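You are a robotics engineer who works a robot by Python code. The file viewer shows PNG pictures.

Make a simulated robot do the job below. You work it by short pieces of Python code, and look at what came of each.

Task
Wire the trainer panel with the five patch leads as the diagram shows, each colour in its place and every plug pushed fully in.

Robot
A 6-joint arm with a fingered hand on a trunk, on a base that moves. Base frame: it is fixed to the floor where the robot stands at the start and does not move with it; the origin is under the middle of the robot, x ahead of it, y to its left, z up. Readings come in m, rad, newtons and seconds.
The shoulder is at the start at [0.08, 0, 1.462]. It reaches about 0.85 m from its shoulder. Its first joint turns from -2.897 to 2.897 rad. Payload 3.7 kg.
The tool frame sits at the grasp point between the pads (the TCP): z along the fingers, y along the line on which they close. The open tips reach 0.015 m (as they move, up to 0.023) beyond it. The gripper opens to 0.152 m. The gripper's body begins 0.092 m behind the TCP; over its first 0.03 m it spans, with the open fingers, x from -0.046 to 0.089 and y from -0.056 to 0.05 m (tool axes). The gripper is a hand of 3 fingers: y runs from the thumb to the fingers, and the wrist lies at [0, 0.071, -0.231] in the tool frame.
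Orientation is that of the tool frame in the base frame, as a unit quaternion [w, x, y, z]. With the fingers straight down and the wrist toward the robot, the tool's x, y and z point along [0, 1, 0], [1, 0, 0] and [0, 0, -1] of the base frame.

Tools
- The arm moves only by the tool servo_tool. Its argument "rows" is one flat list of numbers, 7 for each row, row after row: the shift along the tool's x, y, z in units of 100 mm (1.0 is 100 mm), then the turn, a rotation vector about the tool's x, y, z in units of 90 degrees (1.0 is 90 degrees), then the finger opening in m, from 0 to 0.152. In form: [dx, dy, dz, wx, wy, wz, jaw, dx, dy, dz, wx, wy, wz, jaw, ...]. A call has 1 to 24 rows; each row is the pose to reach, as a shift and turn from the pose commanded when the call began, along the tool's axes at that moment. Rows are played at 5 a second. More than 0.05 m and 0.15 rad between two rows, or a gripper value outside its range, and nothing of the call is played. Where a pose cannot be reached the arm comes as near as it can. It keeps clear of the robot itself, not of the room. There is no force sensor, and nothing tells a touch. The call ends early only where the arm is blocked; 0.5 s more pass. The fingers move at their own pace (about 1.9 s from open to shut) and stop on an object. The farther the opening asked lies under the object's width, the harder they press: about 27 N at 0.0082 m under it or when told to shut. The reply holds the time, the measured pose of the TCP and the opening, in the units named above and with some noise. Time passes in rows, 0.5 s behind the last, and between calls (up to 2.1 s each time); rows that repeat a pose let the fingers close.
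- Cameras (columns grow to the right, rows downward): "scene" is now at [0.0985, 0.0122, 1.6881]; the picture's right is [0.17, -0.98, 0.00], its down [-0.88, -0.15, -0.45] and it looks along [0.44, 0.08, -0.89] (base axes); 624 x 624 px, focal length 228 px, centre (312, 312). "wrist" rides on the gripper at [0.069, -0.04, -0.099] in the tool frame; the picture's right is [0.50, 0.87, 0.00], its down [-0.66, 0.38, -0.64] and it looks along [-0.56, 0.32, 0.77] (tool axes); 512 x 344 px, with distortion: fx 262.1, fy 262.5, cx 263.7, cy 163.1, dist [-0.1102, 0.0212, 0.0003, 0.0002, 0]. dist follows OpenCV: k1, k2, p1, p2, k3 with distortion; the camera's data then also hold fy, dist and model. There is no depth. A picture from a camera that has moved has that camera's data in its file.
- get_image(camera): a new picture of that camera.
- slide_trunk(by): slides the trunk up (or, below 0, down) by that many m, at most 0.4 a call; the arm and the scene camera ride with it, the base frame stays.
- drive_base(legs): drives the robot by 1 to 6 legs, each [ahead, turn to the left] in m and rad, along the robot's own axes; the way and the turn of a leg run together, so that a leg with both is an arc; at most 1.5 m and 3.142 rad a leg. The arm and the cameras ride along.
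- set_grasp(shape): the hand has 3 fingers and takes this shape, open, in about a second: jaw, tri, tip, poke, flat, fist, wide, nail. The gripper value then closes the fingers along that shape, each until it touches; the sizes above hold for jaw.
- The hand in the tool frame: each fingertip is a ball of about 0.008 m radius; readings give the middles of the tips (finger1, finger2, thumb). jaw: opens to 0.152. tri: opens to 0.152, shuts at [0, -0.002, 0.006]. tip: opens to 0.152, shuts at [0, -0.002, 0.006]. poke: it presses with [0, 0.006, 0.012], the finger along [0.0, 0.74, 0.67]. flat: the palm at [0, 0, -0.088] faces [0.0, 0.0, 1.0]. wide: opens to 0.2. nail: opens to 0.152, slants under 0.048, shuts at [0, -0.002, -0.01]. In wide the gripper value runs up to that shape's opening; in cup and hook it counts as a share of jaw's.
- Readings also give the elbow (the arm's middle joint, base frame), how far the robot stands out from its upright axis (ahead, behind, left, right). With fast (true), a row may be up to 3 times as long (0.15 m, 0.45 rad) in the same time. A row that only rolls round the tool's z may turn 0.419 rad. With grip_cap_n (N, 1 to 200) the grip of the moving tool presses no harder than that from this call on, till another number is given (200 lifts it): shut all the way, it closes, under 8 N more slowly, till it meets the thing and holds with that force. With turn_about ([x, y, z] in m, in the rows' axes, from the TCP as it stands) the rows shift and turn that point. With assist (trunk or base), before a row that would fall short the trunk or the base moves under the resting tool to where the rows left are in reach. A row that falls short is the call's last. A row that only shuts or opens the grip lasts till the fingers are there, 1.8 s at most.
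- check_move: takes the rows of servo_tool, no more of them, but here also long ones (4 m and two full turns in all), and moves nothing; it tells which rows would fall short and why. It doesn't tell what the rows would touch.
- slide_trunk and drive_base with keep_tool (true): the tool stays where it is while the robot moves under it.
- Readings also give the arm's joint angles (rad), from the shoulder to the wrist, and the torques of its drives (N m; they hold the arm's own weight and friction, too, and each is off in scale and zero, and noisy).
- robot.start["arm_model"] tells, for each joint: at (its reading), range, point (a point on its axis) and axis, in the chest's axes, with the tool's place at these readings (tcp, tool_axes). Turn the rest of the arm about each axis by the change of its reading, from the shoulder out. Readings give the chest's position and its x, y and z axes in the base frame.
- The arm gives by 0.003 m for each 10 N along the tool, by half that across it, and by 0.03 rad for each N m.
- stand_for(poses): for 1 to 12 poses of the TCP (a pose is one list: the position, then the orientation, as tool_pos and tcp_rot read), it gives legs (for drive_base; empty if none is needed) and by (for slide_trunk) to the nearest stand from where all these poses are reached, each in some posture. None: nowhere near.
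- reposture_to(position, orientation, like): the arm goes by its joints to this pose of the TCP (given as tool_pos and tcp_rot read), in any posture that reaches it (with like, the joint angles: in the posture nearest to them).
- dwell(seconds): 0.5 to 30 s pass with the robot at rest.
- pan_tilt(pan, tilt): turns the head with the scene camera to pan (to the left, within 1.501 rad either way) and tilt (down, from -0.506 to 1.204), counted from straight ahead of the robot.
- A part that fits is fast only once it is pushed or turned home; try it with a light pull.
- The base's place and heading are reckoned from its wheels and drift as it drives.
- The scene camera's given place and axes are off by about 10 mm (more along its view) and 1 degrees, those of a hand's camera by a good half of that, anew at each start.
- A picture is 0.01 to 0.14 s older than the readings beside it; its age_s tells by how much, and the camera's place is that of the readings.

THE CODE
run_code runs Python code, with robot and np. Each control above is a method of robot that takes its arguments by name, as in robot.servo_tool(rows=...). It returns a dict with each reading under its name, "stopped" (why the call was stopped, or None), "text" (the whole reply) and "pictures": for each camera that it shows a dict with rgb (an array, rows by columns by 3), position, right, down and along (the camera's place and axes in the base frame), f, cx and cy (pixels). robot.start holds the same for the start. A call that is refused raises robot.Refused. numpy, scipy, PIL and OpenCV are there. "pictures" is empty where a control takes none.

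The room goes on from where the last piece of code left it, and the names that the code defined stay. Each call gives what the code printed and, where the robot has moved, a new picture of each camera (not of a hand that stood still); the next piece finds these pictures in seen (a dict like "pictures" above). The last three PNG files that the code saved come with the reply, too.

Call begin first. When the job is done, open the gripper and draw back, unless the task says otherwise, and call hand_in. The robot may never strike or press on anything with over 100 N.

Request:
begin()

```text
The code runs in /workdir/runs/start0.
time_s: 0.0
tool_pos: [0.2411, 0.4382, 0.9885]
tcp_rot: [0.001, 0.707, 0.707, -0.001]
width: 0.152
shape: jaw
fingertips: [[0.0731, 0.0414, 0.0064], [-0.0731, 0.042, 0.0063], [-0.0006, -0.084, 0.006]]
joint angles: [-1.086, 0.639, 0.0, 1.101, 0.679, -2.009, 1.297]
joint torques: [1.19, 16.73, 0.31, 5.95, 0.42, -0.16, -0.09]
elbow: [0.1856, 0.2052, 1.2103]
trunk travel left (down, up): [-0.822, 0.018]
robot x, y, heading: [-0.0006, -0.0047, -0.001]
stands out: [0.368, 0.268, 0.534, 0.304]
chest position: [-0.0006, 0.0001, 1.4621]
chest axes: [[1.0, 0.0, 0.0], [0.0, 1.0, -0.0001], [0.0, 0.0001, 1.0]]
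head pan, tilt: [0.173, 1.105]
at 0 s; pictures: scene, wrist
```

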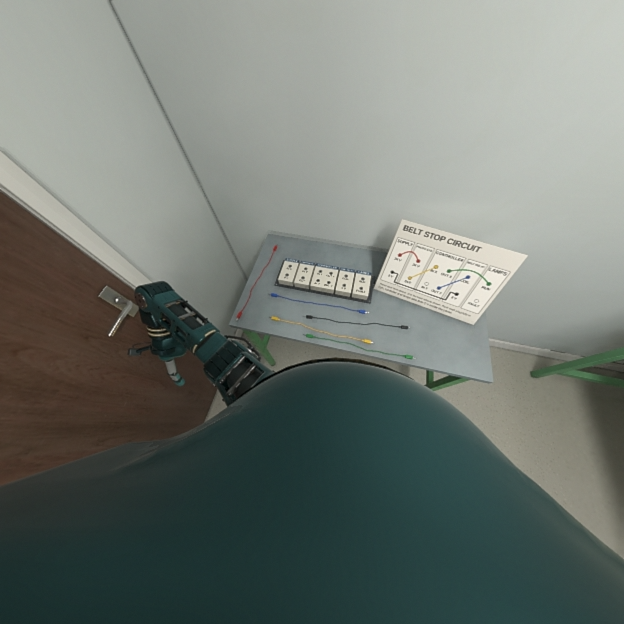

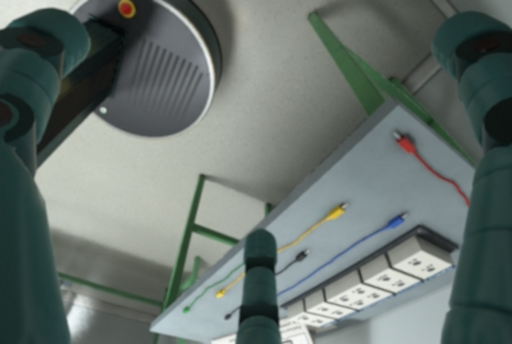

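```python
import numpy as np, cv2, json
from PIL import Image
s=robot.start
for k,v in s.items():
    if k not in('pictures','text'): print(k,v)
for c,p in s['pictures'].items():
    print(c,{k:v for k,v in p.items() if k!='rgb'})
im=s['pictures']['scene']['rgb']
Image.fromarray(im[200:400,220:540]).resize((1280,800),Image.LANCZOS).save('a.png')
```

```text
stopped None
time_s 0.0
tool_pos [0.2411, 0.4382, 0.9885]
tcp_rot [0.001, 0.707, 0.707, -0.001]
width 0.152
shape jaw
fingertips [[0.0731, 0.0414, 0.0064], [-0.0731, 0.042, 0.0063], [-0.0006, -0.084, 0.006]]
joint angles [-1.086, 0.639, 0.0, 1.101, 0.679, -2.009, 1.297]
joint torques [1.19, 16.73, 0.31, 5.95, 0.42, -0.16, -0.09]
elbow [0.1856, 0.2052, 1.2103]
trunk travel left (down, up) [-0.822, 0.018]
robot x, y, heading [-0.0006, -0.0047, -0.001]
stands out [0.368, 0.268, 0.534, 0.304]
chest position [-0.0006, 0.0001, 1.4621]
chest axes [[1.0, 0.0, 0.0], [0.0, 1.0, -0.0001], [0.0, 0.0001, 1.0]]
head pan, tilt [0.173, 1.105]
arm_model {'at': [-1.08542, 0.63827, 0.0, 1.10095, 0.67876, -2.0087, 1.29748], 'range': [[-2.86234, 2.86234], [-1.15192, 2.16421], [0.0, 0.0], [0.03491, 2.56563], [-2.86234, 2.86234], [-2.00713, 0.95993], [-3.00197, 3.00197]], 'point': [[0.08, -0.0002, 0.0983], [0.08, -0.0002, 0.0001], [0.1085, 0.0538, -0.0822], [0.188, 0.2046, -0.2531], [0.2292, 0.2828, -0.2736], [0.3111, 0.438, -0.2438], [0.2661, 0.438, -0.2974]], 'axis': [[0.0, 0.0001, -1.0], [0.8845, -0.4665, -0.0001], [0.0, 0.0, 0.0], [0.8845, -0.4665, -0.0001], [0.4599, 0.872, 0.1677], [0.7376, -0.2699, -0.619], [-0.6429, 0.0001, -0.766]], 'slides': [False, False, False, False, False, False, False], 'tcp': [0.2404, 0.438, -0.4744], 'tool_axes': [[0.0, 1.0, 0.0001], [1.0, 0.0, -0.0001], [-0.0001, 0.0001, -1.0]]}
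scene {'position': array([0.0985, 0.0122, 1.6881]), 'right': array([ 1.724e-01, -9.850e-01,  1.000e-04]), 'down': array([-0.8798, -0.1541, -0.4496]), 'along': array([ 0.4429,  0.0774, -0.8932]), 'f': 227.6, 'cx': 312.0, 'cy': 312.0, 'age_s': 0.029}
wrist {'position': array([0.2003, 0.506 , 1.0879]), 'right': array([ 0.8656,  0.5007, -0.0013]), 'down': array([ 0.3841, -0.6624,  0.6432]), 'along': array([ 0.3212, -0.5572, -0.7657]), 'f': 262.1, 'cx': 263.7, 'cy': 163.1, 'fy': 262.5, 'dist': array([-0.1102,  0.0212,  0.0003,  0.0002,  0.    ]), 'model': 'radial', 'age_s': 0.039}
at 0 s; pictures: a.png
```

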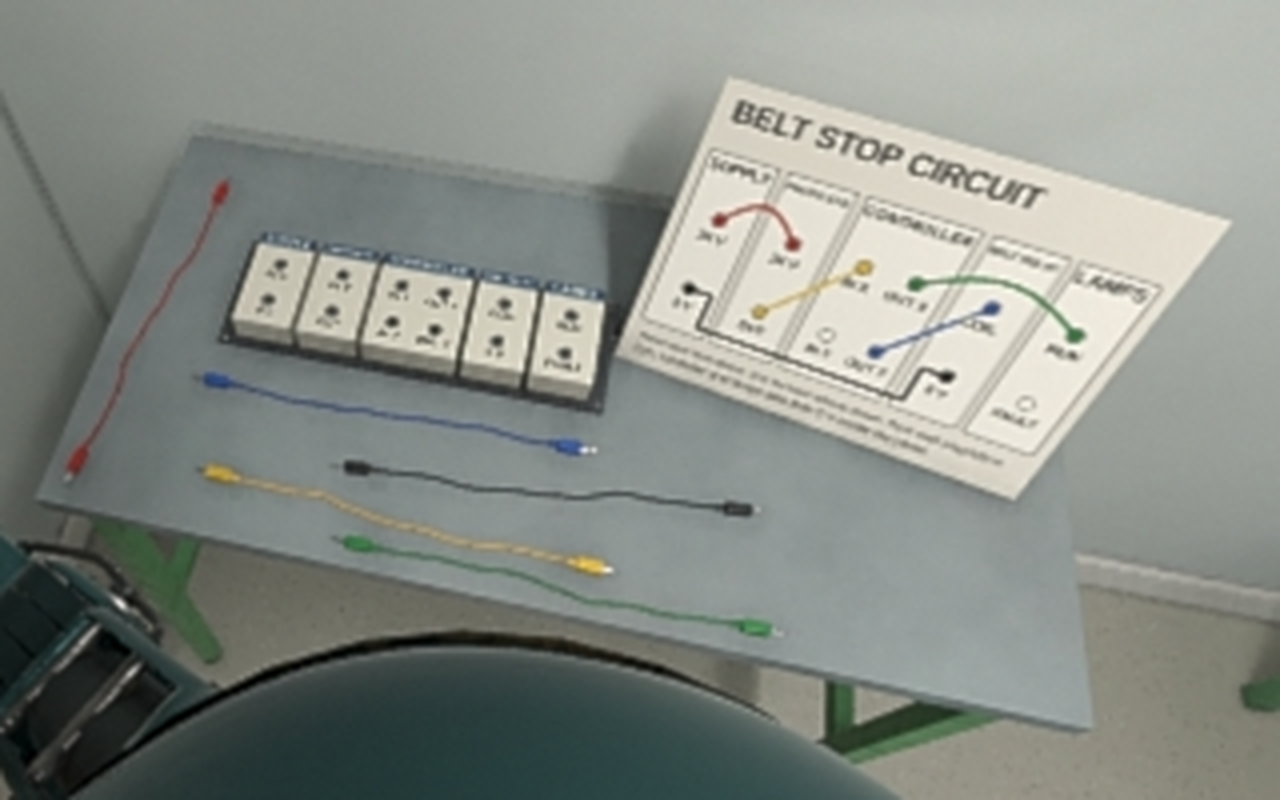

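```python
from scipy.spatial.transform import Rotation as Rot
np.set_printoptions(precision=4,suppress=True,linewidth=150)
def ray(p,u,v):
    if 'dist' in p:
        K=np.array([[p['f'],0,p['cx']],[0,p['fy'],p['cy']],[0,0,1]])
        x,y=cv2.undistortPointsIter(np.array([[[u,v]]],float),K,np.array(p['dist']),None,None,(3,50,1e-9))[0,0]
    else:
        x=(u-p['cx'])/p['f'];y=(v-p['cy'])/p['f']
    d=np.array(p['along'])+x*np.array(p['right'])+y*np.array(p['down'])
    return np.array(p['position']),d/np.linalg.norm(d)
def proj(p,X):
    X=np.atleast_2d(X)-np.array(p['position'])
    z=X@p['along'];x=X@p['right']/z;y=X@p['down']/z
    if 'dist' in p:
        k1,k2,p1,p2,k3=p['dist'];r2=x*x+y*y;f=1+k1*r2+k2*r2*r2+k3*r2**3
        x,y=x*f+2*p1*x*y+p2*(r2+2*x*x),y*f+p1*(r2+2*y*y)+2*p2*x*y
    return np.c_[p['f']*x+p['cx'],p.get('fy',p['f'])*y+p['cy']]
def onz(p,u,v,z):
    o,d=ray(p,u,v);return o+d*(z-o[2])/d[2]
def tri(obs):
    A=np.zeros((3,3));b=np.zeros(3)
    rs=[ray(*o) for o in obs]
    for o,d in rs:
        M=np.eye(3)-np.outer(d,d);A+=M;b+=M@o
    X=np.linalg.solve(A,b)
    return X,[np.linalg.norm(np.cross(X-o,d)) for o,d in rs]
S=s['pictures']['scene'];W=s['pictures']['wrist']
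for a,b in [((239,315.5),(405,143)),((275,318.3),(336,213)),((274,295),(397,221)),((309,317),(301,257)),((229.5,324),(391,97))]:
    print(tri([(S,*a),(W,*b)]))
```

```text
(array([0.4866, 0.4159, 0.774 ]), [np.float64(0.009082196151794092), np.float64(0.009082196151794095)])
(array([0.4942, 0.2481, 0.7841]), [np.float64(0.005918905558085004), np.float64(0.005918905558085221)])
(array([0.6126, 0.2855, 0.7829]), [np.float64(0.009380609405385897), np.float64(0.009380609405385864)])
(array([0.5224, 0.1006, 0.7899]), [np.float64(0.004723559513449086), np.float64(0.004723559513449139)])
(array([0.4462, 0.4555, 0.7361]), [np.float64(0.0010111874962321604), np.float64(0.001011187496232143)])
at 0 s; pictures: none, as the robot has not moved
```

```python
from scipy.optimize import least_squares
AM=s['arm_model']
at=np.array(AM['at']);rng=np.array(AM['range']);PT=np.array(AM['point']);AX=np.array(AM['axis'])
tcp0=np.array(AM['tcp']);R0=np.array(AM['tool_axes']).T
IDX=[0,1,3,4,5,6]
def fk(q,pts=False):
    R=np.eye(3);t=np.zeros(3);P=[]
    for i in IDX:
        P.append(R@PT[i]+t)
        Ri=Rot.from_rotvec(AX[i]/np.linalg.norm(AX[i])*(q[i]-at[i])).as_matrix()
        ti=PT[i]-Ri@PT[i]
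        t=R@ti+t;R=R@Ri
    if pts: return R@tcp0+t,R@R0,np.array(P)
    return R@tcp0+t,R@R0
def q2R(q): return Rot.from_quat([q[1],q[2],q[3],q[0]]).as_matrix()
def R2q(R):
    x,y,z,w=Rot.from_matrix(R).as_quat();return [w,x,y,z]
print(fk(np.array(s['joint angles'])))
for name,p in [('panelL',(283,279)),('panelR',(366,295)),('panelLb',(286,261)),('panelRb',(371,275))]:
    print(name,onz(S,*p,0.81))
for name,p in [('c1',(229.5,324)),('c2',(268,234)),('c3',(493,382)),('red1',(239,315.5)),('red2',(275.5,248.5)),('b1',(274,295)),('b2',(362.5,311.5)),('k1',(309,317)),('k2',(404.5,327)),('y1',(275,318.3)),('y2',(367.5,341.3)),('g1',(309.5,336)),('g2',(409,357)),('cardL',(374,289)),('cardR',(474,325))]:
    print(name,onz(S,*p,0.77))
print([m for m in dir(robot) if not m.startswith('_')])
```

```text
(array([ 0.2402,  0.4384, -0.474 ]), array([[-0.0012,  1.    , -0.    ],
       [ 1.    ,  0.0012,  0.001 ],
       [ 0.001 , -0.    , -1.    ]]))
panelL [0.6802 0.2511 0.81  ]
panelR [ 0.6598 -0.1357  0.81  ]
panelLb [0.7859 0.2609 0.81  ]
panelRb [ 0.7737 -0.1515  0.81  ]
c1 [0.4329 0.4391 0.77  ]
c2 [0.9818 0.4105 0.77  ]
c3 [ 0.3739 -0.6584  0.77  ]
red1 [0.48  0.411 0.77 ]
red2 [0.8886 0.3451 0.77  ]
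b1 [0.611  0.2828 0.77  ]
b2 [ 0.5956 -0.1327  0.77  ]
k1 [0.5268 0.1006 0.77  ]
k2 [ 0.5512 -0.3192  0.77  ]
y1 [0.4944 0.2487 0.77  ]
y2 [ 0.4573 -0.1641  0.77  ]
g1 [0.4384 0.0824 0.77  ]
g2 [ 0.4186 -0.3364  0.77  ]
cardL [ 0.7253 -0.1777  0.77  ]
cardR [ 0.6135 -0.6198  0.77  ]
['Refused', 'start']
at 0 s; pictures: none, as the robot has not moved
```

```python
import datetime
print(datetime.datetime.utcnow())
for sh in ['jaw','tip','nail']:
    r=robot.set_grasp(shape=sh)
    print(sh,r['width'],r['fingertips'])
    for w in [0.06,0.04,0.03,0.02,0.012,0.0]:
        r=robot.servo_tool(rows=[0,0,0,0,0,0,w])
        print('  ',w,r['width'],r['fingertips'],r['time_s'])
        if w==0.02: Image.fromarray(r['pictures']['wrist']['rgb']).resize((1024,688),Image.LANCZOS).save(f'sh_{sh}.png')
print(r['text'])
```

```text
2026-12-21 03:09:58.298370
jaw 0.152 [[0.0731, 0.0414, 0.0064], [-0.0731, 0.042, 0.0063], [-0.0006, -0.084, 0.006]]
   0.06 0.0584 [[0.033, 0.0191, 0.0053], [-0.0327, 0.0187, 0.0062], [-0.0005, -0.039, 0.0056]] 3.1
   0.04 0.0376 [[0.0215, 0.0118, 0.0049], [-0.0211, 0.0124, 0.0046], [0.0005, -0.0266, 0.006]] 4.5
   0.03 0.0304 [[0.019, 0.0108, 0.0044], [-0.0196, 0.0108, 0.0053], [-0.0002, -0.0224, 0.0059]] 5.5
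   0.02 0.0198 [[0.011, 0.0058, 0.0044], [-0.0114, 0.0057, 0.0043], [-0.0002, -0.0155, 0.0039]] 6.5
Traceback (most recent call last):
  File "code4", line 10, in <module>
    if w==0.02: Image.fromarray(r['pictures']['wrist']['rgb']).resize((1024,688),Image.LANCZOS).save(f'sh_{sh}.png')
                                ~~~~~~~~~~~~~^^^^^^^^^
KeyError: 'wrist'
at 7 s; pictures: scene, wrist
```

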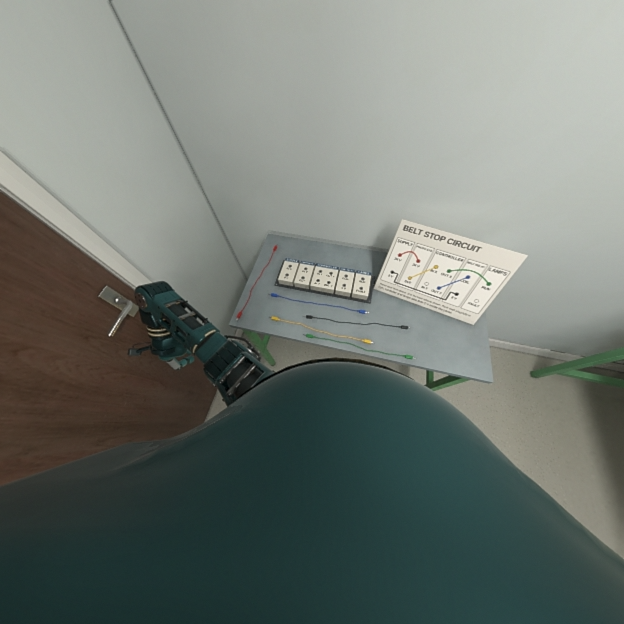

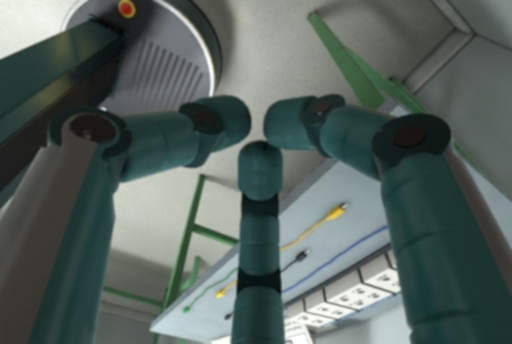

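```python
print(r['text'])
for sh in ['tip','nail']:
    r=robot.set_grasp(shape=sh)
    print(sh,r['width'],r['fingertips'])
    for w in [0.06,0.048,0.04,0.03,0.02,0.012,0.0]:
        r=robot.servo_tool(rows=[0,0,0,0,0,0,w]*4)
        print('  ',w,r['width'],r['fingertips'],r['time_s'])
        if w==0.02: Image.fromarray(robot.get_image(camera='wrist')['pictures']['wrist']['rgb']).resize((1024,688),Image.LANCZOS).save(f'sh_{sh}.png')
```

```text
time_s: 6.5
tool_pos: [0.2411, 0.4382, 0.9885]
tcp_rot: [0.001, 0.707, 0.707, -0.001]
width: 0.0198
shape: jaw
fingertips: [[0.011, 0.0058, 0.0044], [-0.0114, 0.0057, 0.0043], [-0.0002, -0.0155, 0.0039]]
joint angles: [-1.086, 0.639, 0.0, 1.101, 0.679, -2.009, 1.297]
joint torques: [1.39, 17.43, 0.17, 6.05, 0.34, -0.14, -0.03]
elbow: [0.1856, 0.2052, 1.2103]
joints allow a turn about the tool's z of: [1.745, 0.0]
trunk travel left (down, up): [-0.822, 0.018]
robot x, y, heading: [-0.0006, -0.0047, -0.001]
stands out: [0.368, 0.268, 0.534, 0.304]
chest position: [-0.0006, 0.0001, 1.4621]
chest axes: [[1.0, 0.0, 0.0], [0.0, 1.0, -0.0002], [0.0, 0.0002, 1.0]]
head pan, tilt: [0.173, 1.105]
tip 0.1427 [[0.0712, 0.0411, 0.007], [-0.0705, 0.0406, 0.0069], [0.0, -0.0825, 0.0064]]
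   0.06 0.0579 [[0.033, 0.0193, 0.0061], [-0.033, 0.0188, 0.0061], [-0.0004, -0.0385, 0.0068]] 10.2
   0.048 0.049 [[0.0283, 0.0161, 0.006], [-0.0274, 0.0159, 0.006], [-0.0003, -0.0317, 0.0054]] 11.3
   0.04 0.0408 [[0.024, 0.0141, 0.0057], [-0.0238, 0.0142, 0.0056], [0.0007, -0.0277, 0.0055]] 12.8
   0.03 0.0296 [[0.0202, 0.011, 0.0058], [-0.0198, 0.0105, 0.0059], [0.0, -0.0229, 0.0064]] 14.2
   0.02 0.0194 [[0.0145, 0.009, 0.0065], [-0.0151, 0.0089, 0.0059], [-0.0005, -0.0178, 0.0056]] 15.8
   0.012 0.0124 [[0.011, 0.0078, 0.0067], [-0.0123, 0.0069, 0.0055], [0.0, -0.0138, 0.0055]] 17.1
   0.0 0.0001 [[0.006, 0.0029, 0.0057], [-0.0061, 0.0028, 0.0057], [-0.0003, -0.0058, 0.0061]] 18.6
nail 0.1405 [[0.0683, 0.0391, 0.0081], [-0.0675, 0.0392, 0.0069], [0.0006, -0.079, 0.0075]]
   0.06 0.0599 [[0.033, 0.0189, -0.0009], [-0.0333, 0.0191, -0.0015], [0.0003, -0.0381, -0.0019]] 22.4
   0.048 0.0483 [[0.0278, 0.0164, -0.0096], [-0.0285, 0.0159, -0.0097], [-0.0003, -0.0328, -0.0096]] 24.1
   0.04 0.0383 [[0.0241, 0.0139, -0.0094], [-0.0243, 0.0143, -0.0102], [0.0001, -0.0287, -0.0099]] 25.2
   0.03 0.0285 [[0.0199, 0.0107, -0.0099], [-0.0198, 0.0104, -0.0098], [0.0004, -0.0227, -0.0099]] 26.6
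   0.02 0.0182 [[0.0146, 0.0088, -0.0106], [-0.0145, 0.0094, -0.0104], [-0.0005, -0.0178, -0.0096]] 28.1
   0.012 0.0124 [[0.0127, 0.0076, -0.01], [-0.0125, 0.0075, -0.0098], [0.0004, -0.0154, -0.0103]] 29.2
   0.0 0.0 [[0.0062, 0.0033, -0.01], [-0.0053, 0.0036, -0.0097], [0.0, -0.0058, -0.0095]] 30.6
at 31 s; pictures: scene, wrist, sh_tip.png, sh_nail.png
```

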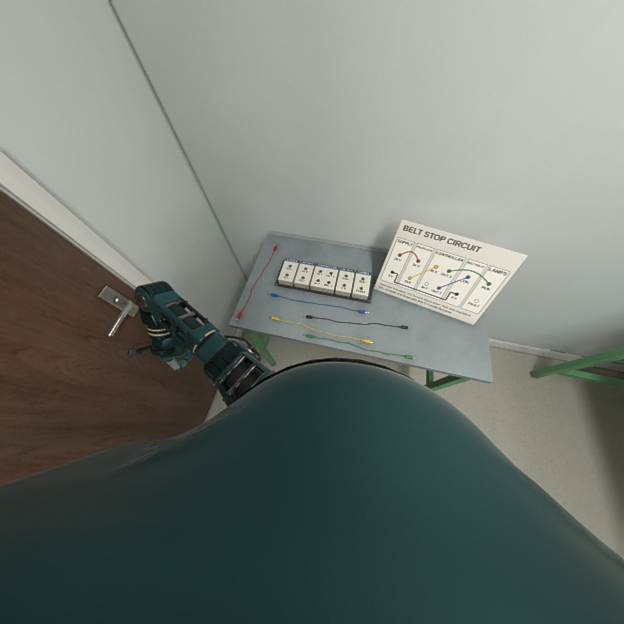

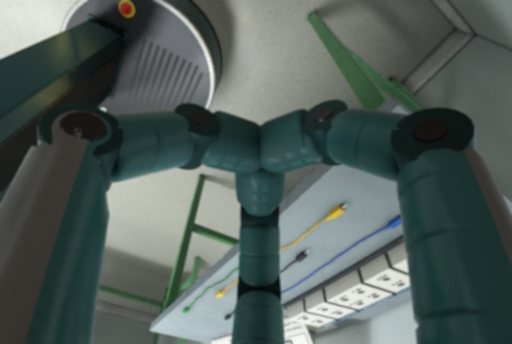

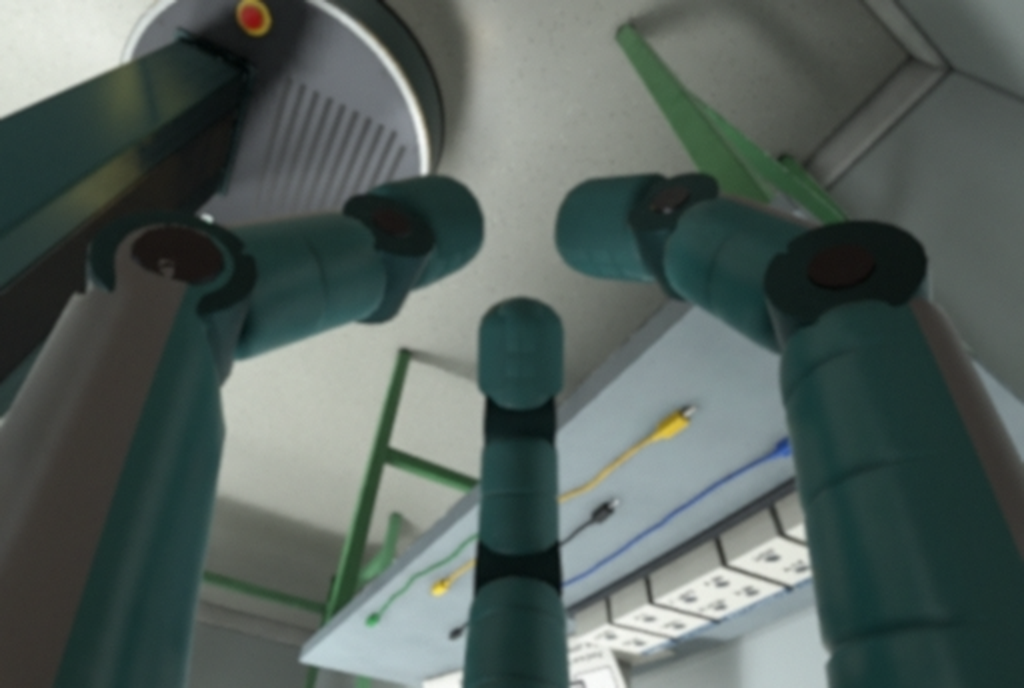

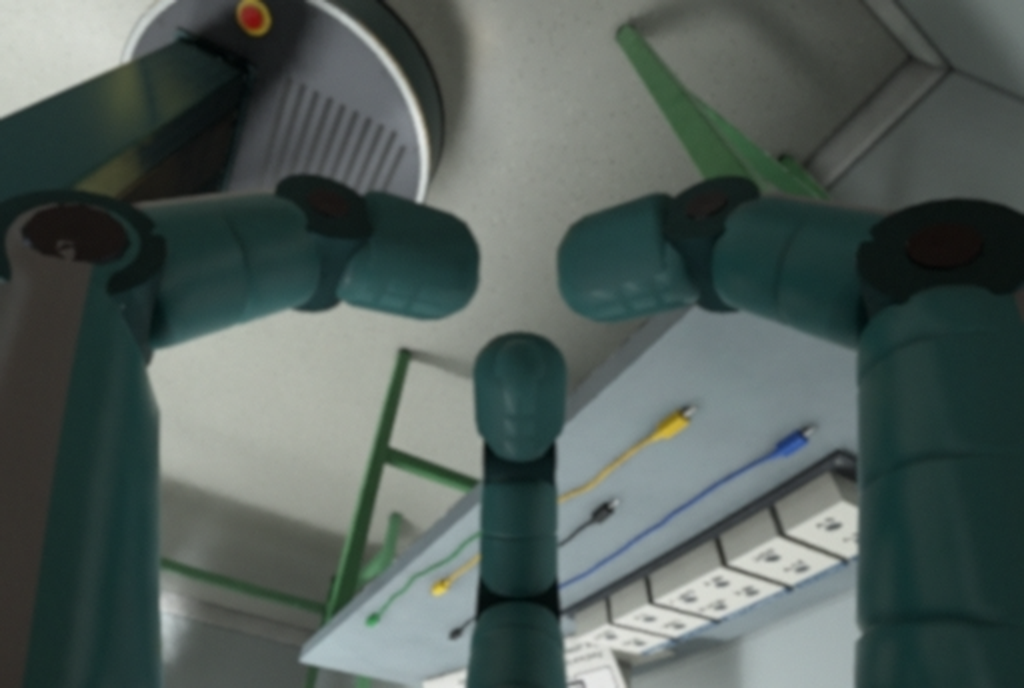

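```python
from scipy.spatial.transform import Slerp
class St: pass
G=St(); G.r=r; G.w=0.0
G.p=np.array([0.2404,0.438,0.9877]); G.R=np.array([[0,1,0],[1,0,0],[0,0,-1.]])
def chest(r=None):
    r=r or G.r
    return np.array(r['chest position']),np.array(r['chest axes']).T
def fkw(q,ch=None):
    c,C=ch or chest(); p,R=fk(q); return c+C@p,C@R
def ik(p,R,q0,ch=None):
    ch=ch or chest()
    q0=np.array(q0,float)
    def f(x):
        q=q0.copy();q[IDX]=x;pp,RR=fkw(q,ch)
        return np.r_[pp-p,0.2*Rot.from_matrix(RR@R.T).as_rotvec()]
    lo=rng[IDX,0];hi=rng[IDX,1]
    o=least_squares(f,np.clip(q0[IDX],lo+1e-4,hi-1e-4),bounds=(lo,hi),max_nfev=60)
    q=q0.copy();q[IDX]=o.x
    return q,np.linalg.norm(o.fun)
def ikall(p,R,ch=None,n=14):
    rs=np.random.RandomState(0);out=[]
    for i in range(n):
        q0=rs.uniform(rng[:,0],rng[:,1]);q0[0]=rs.uniform(-1,1);q0[1]=rs.uniform(0,1.2)
        q,e=ik(p,R,q0,ch)
        if e<1e-3 and all(np.abs(q-o).max()>0.05 for o in out): out.append(q)
    return out
def margin(q): return np.minimum(q[IDX]-rng[IDX,0],rng[IDX,1]-q[IDX]).min()
def Rz(a): return Rot.from_euler('z',a,degrees=True).as_matrix()
def Rx(a): return Rot.from_euler('x',a,degrees=True).as_matrix()
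def Ry(a): return Rot.from_euler('y',a,degrees=True).as_matrix()
RD=np.array([[0,-1,0],[-1,0,0],[0,0,-1.]])  # z down, thumb away from robot
for h in [1.462,1.262,1.162]:
  ch=(np.array([0,0,h]),np.eye(3))
  for yaw in [0,60,120,180,-120,-60]:
    print(h,yaw,[q.round(2).tolist() for q in ikall(np.array([0.6,0.1,0.95]),Rz(yaw)@RD,ch,8)])
```

```text
1.462 0 [[-0.22, 0.51, 0.0, 1.2, -0.16, -1.02, -2.89]]
1.462 60 [[-0.08, 0.61, 0.0, 1.02, 0.59, -1.24, 2.09]]
1.462 120 []
1.462 180 []
1.462 -120 []
1.462 -60 [[-0.32, 0.72, 0.0, 0.8, -0.69, -1.4, -1.69]]
1.262 0 [[-0.22, 0.7, 0.0, 1.63, -0.14, -1.65, -2.98]]
1.262 60 [[-0.08, 0.77, 0.0, 1.49, 0.57, -1.78, 2.44]]
1.262 120 []
1.262 180 []
1.262 -120 []
1.262 -60 [[-0.32, 0.83, 0.0, 1.35, -0.73, -1.91, -2.12]]
1.162 0 []
1.162 60 [[-0.08, 0.96, 0.0, 1.53, 0.61, -1.97, 2.57]]
1.162 120 []
1.162 180 []
1.162 -120 []
1.162 -60 []
at 31 s; pictures: none, as the robot has not moved
```

```python
def upd(r):
    G.r=r; return r
def meas(r=None):
    r=r or G.r
    return np.array(r['tool_pos']),q2R(r['tcp_rot'])
def sync():
    G.p,G.R=meas()
def path(p,R,step=0.03,astep=0.12,p0=None,Rs=None,about=None):
    p0=G.p if p0 is None else p0; Rs=G.R if Rs is None else Rs
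    rv=Rot.from_matrix(Rs.T@R).as_rotvec()
    a=np.zeros(3) if about is None else np.array(about)
    c0=p0+Rs@a;c1=p+R@a
    n=max(1,int(np.ceil(max((np.linalg.norm(c1-c0)+np.linalg.norm(rv)*np.linalg.norm(a))/step,np.linalg.norm(rv)/astep)-1e-9)))
    out=[]
    for i in range(1,n+1):
        Ri=Rs@Rot.from_rotvec(rv*i/n).as_matrix()
        out.append((c0+(c1-c0)*i/n-Ri@a,Ri))
    return out
def chk(poses,q=None,ch=None,verbose=False):
    q=np.array(G.r['joint angles']) if q is None else q
    worst=0;mm=9;jump=0
    for p,R in poses:
        q2,e=ik(p,R,q,ch);jump=max(jump,np.abs(q2-q).max());q=q2;worst=max(worst,e);mm=min(mm,margin(q))
        if verbose: print(q.round(2),round(e,4))
    return worst,mm,jump,q
def play(poses,w=None,**kw):
    ws=[G.w if w is None else w]*len(poses) if not isinstance(w,list) else w
    for k in range(0,len(poses),24):
        rows=[]
        for (p,R),wi in zip(poses[k:k+24],ws[k:k+24]):
            rows+=list(G.R.T@(p-G.p)/0.1)+list(Rot.from_matrix(G.R.T@R).as_rotvec()/(np.pi/2))+[wi]
        r=upd(robot.servo_tool(rows=[float(x) for x in rows],**kw))
        G.p,G.R=poses[k:k+24][-1];G.w=ws[k:k+24][-1]
        if r['stopped']:
            print('STOPPED',r['stopped']);print(r['text']);sync();return False
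    return True
def move(p=None,R=None,w=None,step=0.03,astep=0.12,about=None,force=False,**kw):
    p=G.p if p is None else np.array(p,float);R=G.R if R is None else R
    ps=path(p,R,step,astep,about=about)
    e,mm,j,q=chk(ps)
    if (e>2e-3 or j>0.8) and not force:
        raise Exception(f'not reachable e={e:.4f} m={mm:.2f} j={j:.2f} q={q.round(2)}')
    return play(ps,w,**kw)
def grip(w,n=4,**kw):
    return play([(G.p,G.R)]*n,w,**kw)
def err():
    p,R=meas();return (p-G.p)*1000,np.degrees(Rot.from_matrix(R@G.R.T).as_rotvec())
def st():
    p,R=meas();e=err()
    print('t',G.r['time_s'],'pos',p,'err mm',e[0].round(1),'deg',e[1].round(2),'w',G.r['width'],'q',G.r['joint angles'],'chest',G.r['chest position'])
def pic(c='wrist'):
    r=robot.get_image(camera=c);p=dict(r['pictures'][c]);p['tool']=meas(r) if 'tool_pos' in r else meas();p['cmd']=(G.p.copy(),G.R.copy());p['r']={k:v for k,v in r.items() if k not in('pictures',)};return p
def save(p,name='a.png',box=None,k=2):
    im=p['rgb'] if isinstance(p,dict) else p
    if box: im=im[box[1]:box[3],box[0]:box[2]]
    Image.fromarray(im).resize((int(im.shape[1]*k),int(im.shape[0]*k)),Image.BICUBIC).save(name)
p_,R_=meas(s)
CP=R_.T@(W['position']-p_);CR=R_.T@np.c_[W['right'],W['down'],W['along']]
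print(CP,CR)
upd(robot.set_grasp(shape='jaw'));G.w=0.152
ps=path(np.array([0.45,0.25,1.08]),Rz(70)@RD)
print(chk(ps,verbose=True))
```

```text
[ 0.0675 -0.0408 -0.0996] [[ 0.5007 -0.6642 -0.555 ]
 [ 0.8656  0.3841  0.3212]
 [-0.0001 -0.6413  0.7673]]
[-1.04  0.6   0.    1.2   0.71 -2.    1.4 ] 0.0
[-1.    0.56  0.    1.28  0.73 -1.99  1.5 ] 0.0
[-0.96  0.53  0.    1.36  0.74 -1.98  1.59] 0.0
[-0.91  0.5   0.    1.43  0.75 -1.96  1.68] 0.0
[-0.87  0.48  0.    1.5   0.76 -1.94  1.77] 0.0
[-0.83  0.46  0.    1.55  0.75 -1.92  1.85] 0.0
[-0.79  0.44  0.    1.61  0.74 -1.9   1.94] 0.0
[-0.75  0.43  0.    1.65  0.73 -1.87  2.01] 0.0
[-0.71  0.42  0.    1.7   0.71 -1.85  2.09] 0.0
[-0.68  0.41  0.    1.73  0.69 -1.83  2.17] 0.0
[-0.64  0.41  0.    1.77  0.66 -1.81  2.24] 0.0
[-0.61  0.4   0.    1.8   0.62 -1.78  2.31] 0.0
[-0.57  0.4   0.    1.82  0.59 -1.77  2.39] 0.0
[-0.54  0.41  0.    1.84  0.55 -1.75  2.46] 0.0
[-0.51  0.41  0.    1.86  0.5  -1.73  2.53] 0.0
[-0.49  0.42  0.    1.87  0.45 -1.71  2.61] 0.0
(np.float64(9.626901051411802e-09), np.float64(0.0027932508364090225), np.float64(0.10394472653520892), array([-0.4875,  0.422 ,  0.    ,  1.8654,  0.4502, -1.7145,  2.606 ]))
at 32 s; pictures: scene, wrist
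```

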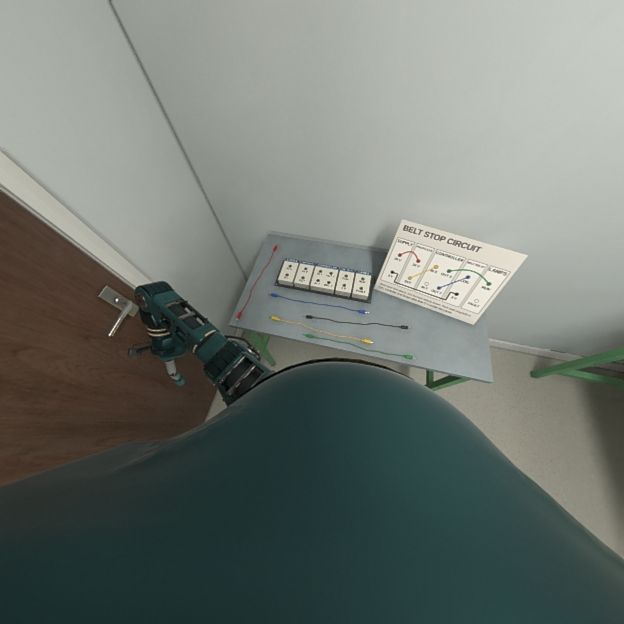

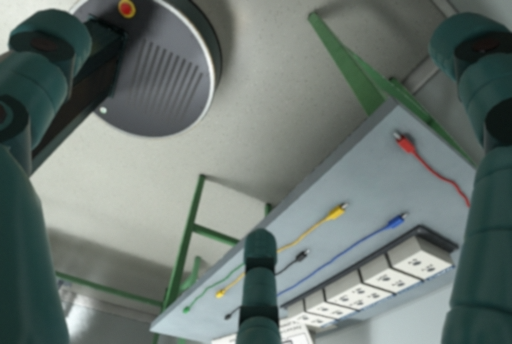

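```python
move([0.45,0.25,1.08],Rz(70)@RD);st();print(G.r['text'])
```

```text
t 35.5 pos [0.4502 0.2506 1.0798] err mm [ 0.2  0.6 -0.2] deg [ 0.34 -0.06 -0.04] w 0.1505 q [-0.483, 0.419, 0.0, 1.869, 0.456, -1.712, 2.606] chest [0.0013, -0.0001, 1.4625]
time_s: 35.5
tool_pos: [0.4502, 0.2506, 1.0798]
tcp_rot: [-0.003, 0.985, -0.174, 0.0]
width: 0.1505
shape: jaw
fingertips: [[0.0716, 0.0426, 0.0061], [-0.0724, 0.0419, 0.0058], [0.0, -0.0837, 0.0061]]
joint angles: [-0.483, 0.419, 0.0, 1.869, 0.456, -1.712, 2.606]
joint torques: [1.44, 14.84, 0.0, 5.98, 0.12, 0.38, -0.11]
elbow: [0.2324, 0.0767, 1.1649]
joints allow a turn about the tool's z of: [0.349, -0.698]
trunk travel left (down, up): [-0.822, 0.018]
robot x, y, heading: [-0.0006, -0.0047, -0.001]
stands out: [0.558, 0.268, 0.341, 0.304]
chest position: [0.0013, -0.0001, 1.4625]
chest axes: [[1.0, 0.0, -0.0001], [0.0, 1.0, 0.0003], [0.0001, -0.0003, 1.0]]
head pan, tilt: [0.173, 1.105]
at 36 s; pictures: scene, wrist
```

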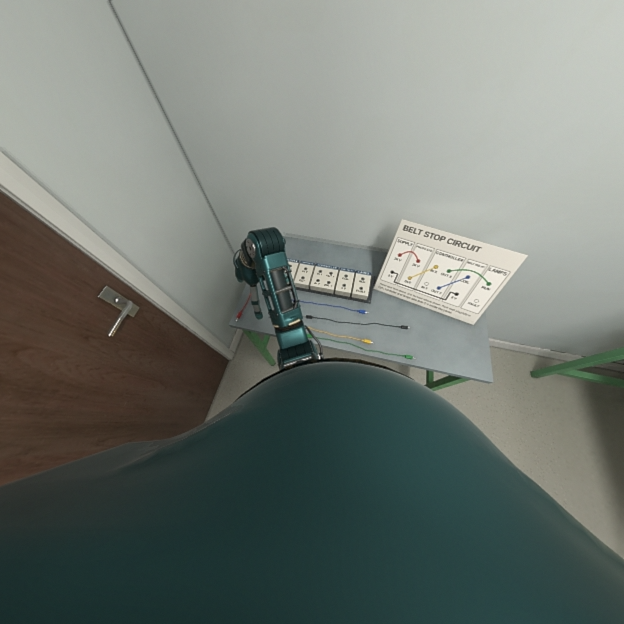

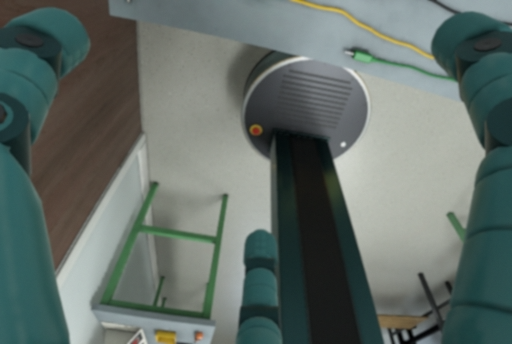

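```python
def tool_for_cam(c,Rc):
    R=Rc@CR.T; U,_,Vt=np.linalg.svd(R);R=U@Vt
    return np.array(c)-R@CP,R
CD=np.array([[0,-1,0],[-1,0,0],[0,0,-1.]])  # cols: right,down,along
p,R=tool_for_cam([0.60,0.12,1.12],CD);print(p,R)
move(p,R);st()
V=[pic()];save(V[-1])
```

```text
[0.6033 0.1185 0.993 ] [[ 0.6642 -0.3841  0.6413]
 [-0.5007 -0.8656  0.0001]
 [ 0.5551 -0.3212 -0.7673]]
t 37.7 pos [0.6039 0.1178 0.9964] err mm [ 0.6 -0.7  3.4] deg [-0.06 -0.1   0.29] w 0.1505 q [-0.162, 0.164, 0.0, 1.609, 0.679, -0.761, 1.766] chest [0.0011, 0.0004, 1.4626]
at 38 s; pictures: scene, wrist, a.png
```

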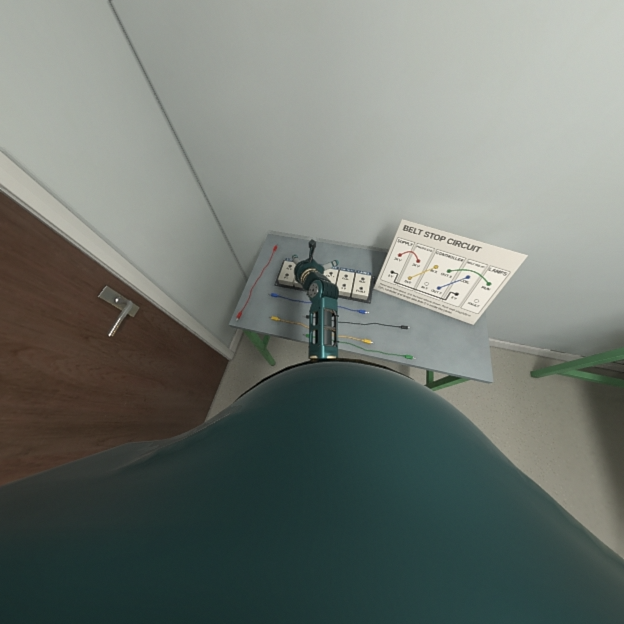

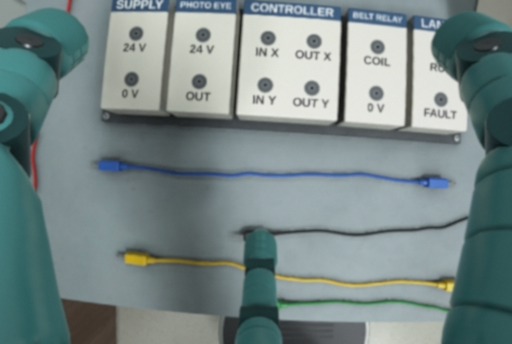

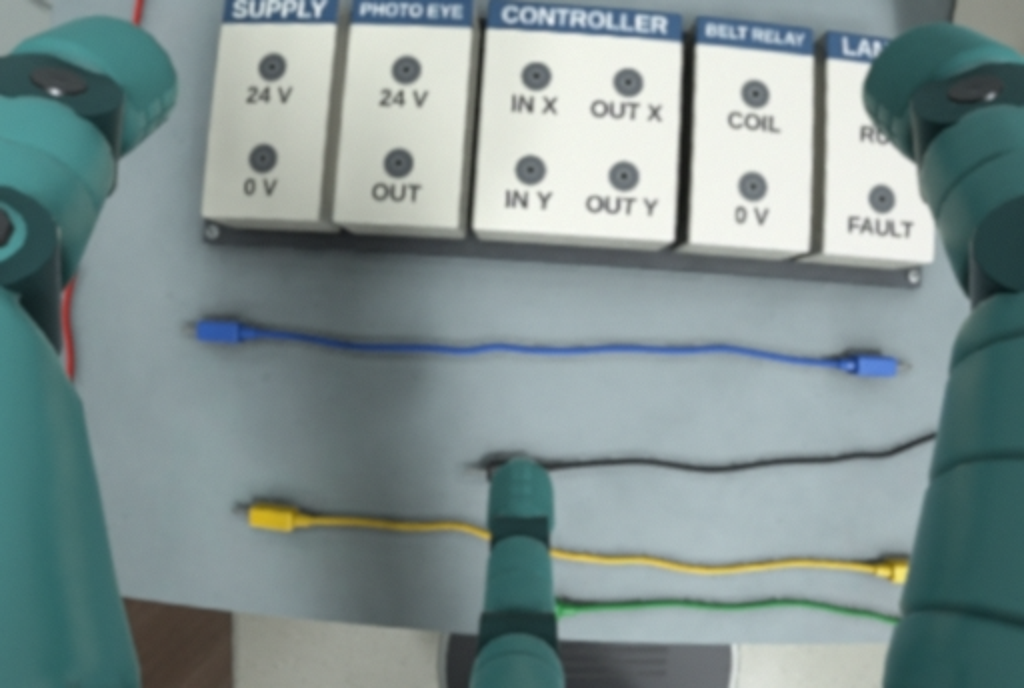

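```python
def look(c,Rc=CD,wait=2):
    p,R=tool_for_cam(c,Rc);move(p,R);grip(G.w,wait);x=pic();V.append(x);return x
look([0.68,0.17,1.10]);save(V[-1],'a.png')
look([0.68,0.0,1.10]);save(V[-1],'b.png')
look([0.52,-0.30,1.17],Rz(-15)@Ry(-40)@CD);save(V[-1],'c.png');st()
```

```text
t 45.2 pos [ 0.6011 -0.3233  1.0756] err mm [ 0.2 -0.1  0.7] deg [-0.07 -0.06  0.03] w 0.1505 q [0.859, 0.443, 0.0, 0.923, 1.838, -1.253, 0.241] chest [0.0004, -0.0012, 1.4623]
at 45 s; pictures: scene, wrist, a.png, b.png, c.png
```

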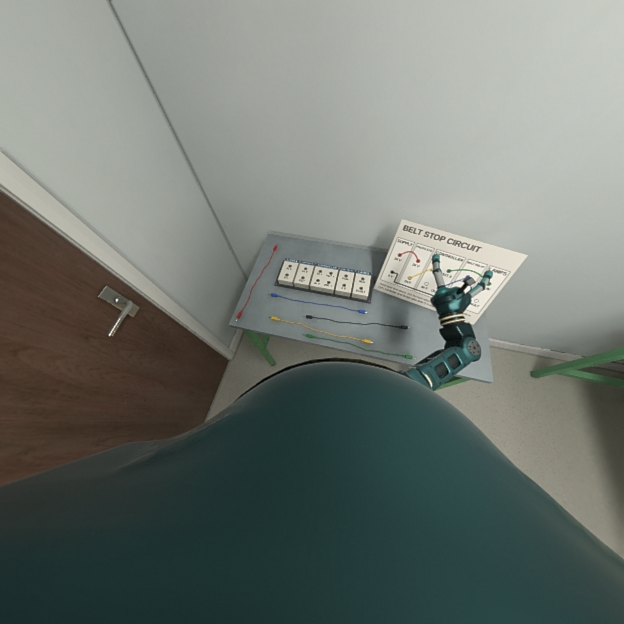

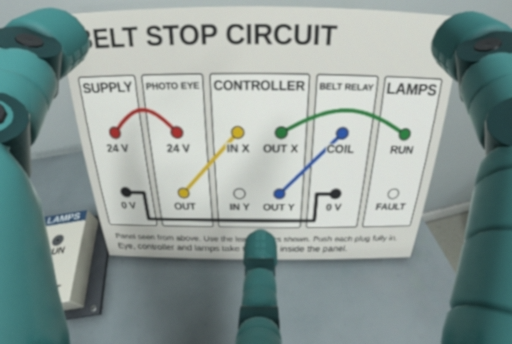

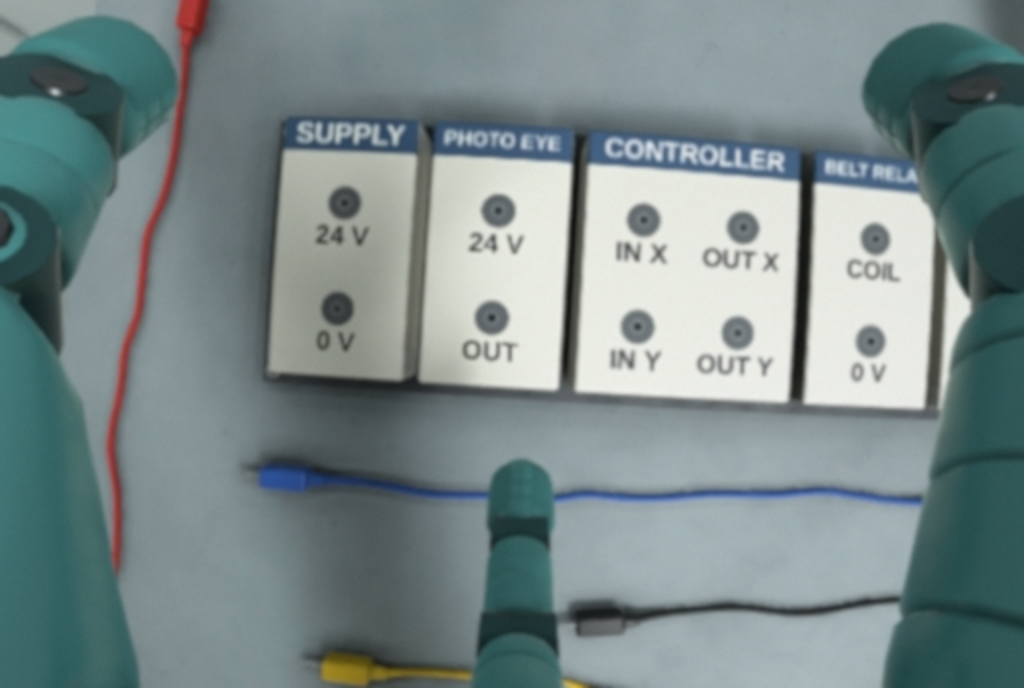

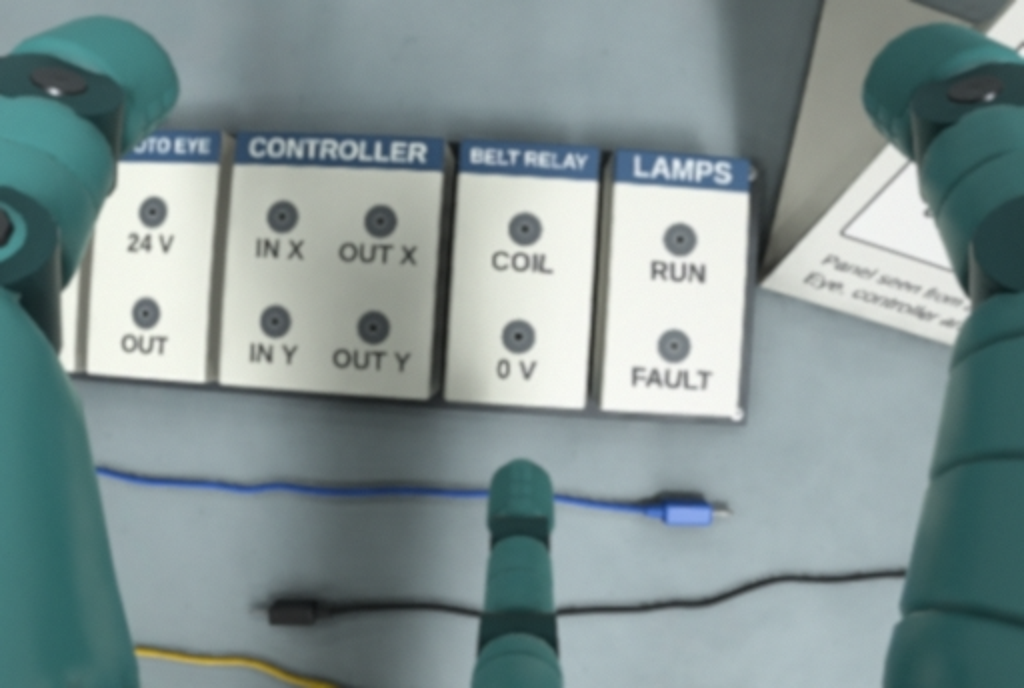

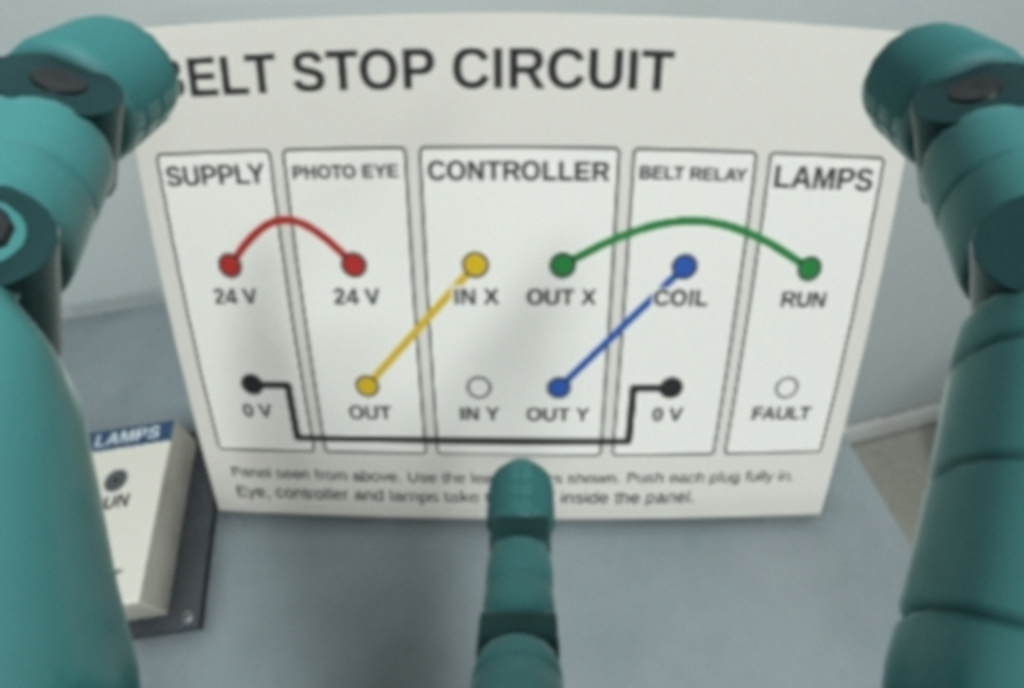

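```python
A0={'S24':(272,66),'S0':(262,157),'P24':(405,69),'POUT':(398,162),'INX':(536,76),'INY':(530,169),'OUTX':(628,82),'OUTY':(623,175),'COIL':(755,93),'R0':(752,186),'FAULT':(881,198),'bL':(218,331),'bR':(877,366),'yL':(271,517)}
A1={'S24':(344,202),'S0':(337,308),'P24':(498,210),'POUT':(491,317),'INX':(643,219),'INY':(637,326),'OUTX':(742,227),'OUTY':(737,332),'COIL':(875,238),'R0':(870,341),'bL':(283,477),'yL':(346,668),'kL':(598,620)}
A2={'P24':(152,211),'POUT':(145,313),'INX':(282,216),'INY':(274,321),'OUTX':(380,221),'OUTY':(373,327),'COIL':(524,228),'R0':(517,336),'RUN':(679,239),'FAULT':(673,345),'bR':(688,513),'kL':(293,612)}
A3={'RUN':(116,480)}
PTS={}
for k in list(A0)+['RUN','kL']:
    ob=[(V[i],(A[k][0]-0.5)/2,(A[k][1]-0.5)/2) for i,A in enumerate([A0,A1,A2,A3]) if k in A]
    X,e=tri(ob);PTS[k]=X;print(k,X,np.round(np.array(e)*1000,1))
print(V[1]['r'].keys())
```

```text
S24 [0.7372 0.2534 0.8656] [0.8 0.8]
S0 [0.6885 0.2561 0.8658] [0.5 0.5]
P24 [0.735  0.1832 0.8598] [1.1 1.  0.5]
POUT [0.6852 0.1858 0.8596] [1.1 1.  0.6]
INX [0.7313 0.1152 0.8588] [1.  1.  0.2]
INY [0.6814 0.1181 0.8595] [1.1 1.  0.4]
OUTX [0.7286 0.0674 0.8588] [1.3 1.1 0.4]
OUTY [0.6789 0.0702 0.8589] [1.1 1.  0.5]
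COIL [ 0.7249 -0.0004  0.8593] [1.1 1.1 0.2]
R0 [0.6748 0.0026 0.8592] [1.  1.  0.2]
FAULT [ 0.671  -0.0695  0.8613] [0.2 0.2]
bL [0.5987 0.3008 0.8282] [0.1 0.1]
bR [ 0.5798 -0.0887  0.8286] [0.4 0.4]
yL [0.4883 0.2708 0.8247] [0.3 0.3]
RUN [ 0.7176 -0.0716  0.8596] [2.9 2.9]
kL [0.5174 0.1296 0.8207] [0.3 0.3]
dict_keys(['stopped', 'text', 'taken'])
at 45 s; pictures: none, as the robot has not moved
```

```python
def lookat(X,d,Rc,wait=3):
    return look(np.array(X)-d*Rc[:,2],Rc,wait)
look([0.60,0.0,1.14])
C0=np.array([0.705,0.09,0.86])
for yaw,tx,ty,d in [(35,0,0,0.27),(-35,0,0,0.27),(0,25,0,0.27),(0,-25,0,0.27),(0,0,-30,0.27),(0,0,15,0.27)]:
    try:
        lookat(C0,d,Rx(tx)@Ry(ty)@Rz(yaw)@CD);st()
    except Exception as e: print(e)
print(len(V))
im=np.vstack([np.hstack([v['rgb'] for v in V[i:i+3]]) for i in (len(V)-6,len(V)-3)]);save(im,'a.png',k=1)
```

```text
t 51.1 pos [0.7087 0.0924 1.0019] err mm [ 0.1  1.7 -1.1] deg [-0.2  -0.09  0.09] w 0.1505 q [0.11, 0.88, 0.0, 0.38, 1.243, -1.271, 0.705] chest [0.0016, 0.0009, 1.4624]
not reachable e=0.0049 m=0.00 j=0.35 q=[-0.28  0.53  0.    1.08 -0.46 -0.49  3.  ]
t 53.6 pos [0.709  0.03   0.9893] err mm [0.7 1.8 0.3] deg [-0.12  0.04  0.01] w 0.1505 q [0.201, 0.572, 0.0, 0.78, 1.593, -0.925, 1.084] chest [0.0018, 0.0008, 1.4623]
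t 56.5 pos [0.7096 0.1491 0.9892] err mm [ 1.3  0.  -1. ] deg [ 0.09  0.04 -0.14] w 0.1505 q [-0.335, 0.597, 0.0, 0.937, 0.147, -0.592, 1.892] chest [0.0017, 0.0007, 1.4623]
t 58.9 pos [0.6359 0.0877 0.9856] err mm [-0.5 -0.8  0.1] deg [ 0.43  0.05 -0.07] w 0.1505 q [-0.082, 0.14, 0.0, 1.189, 2.046, -0.578, 0.098] chest [0.0017, 0.0009, 1.4623]
t 61.5 pos [0.7441 0.0893 0.9958] err mm [-1.1  0.8 -1.5] deg [ 0.09 -0.13  0.03] w 0.1505 q [-0.052, 0.874, 0.0, 0.522, 0.878, -0.754, 1.539] chest [0.0002, 0.0008, 1.4627]
10
at 62 s; pictures: scene, wrist, a.png
```

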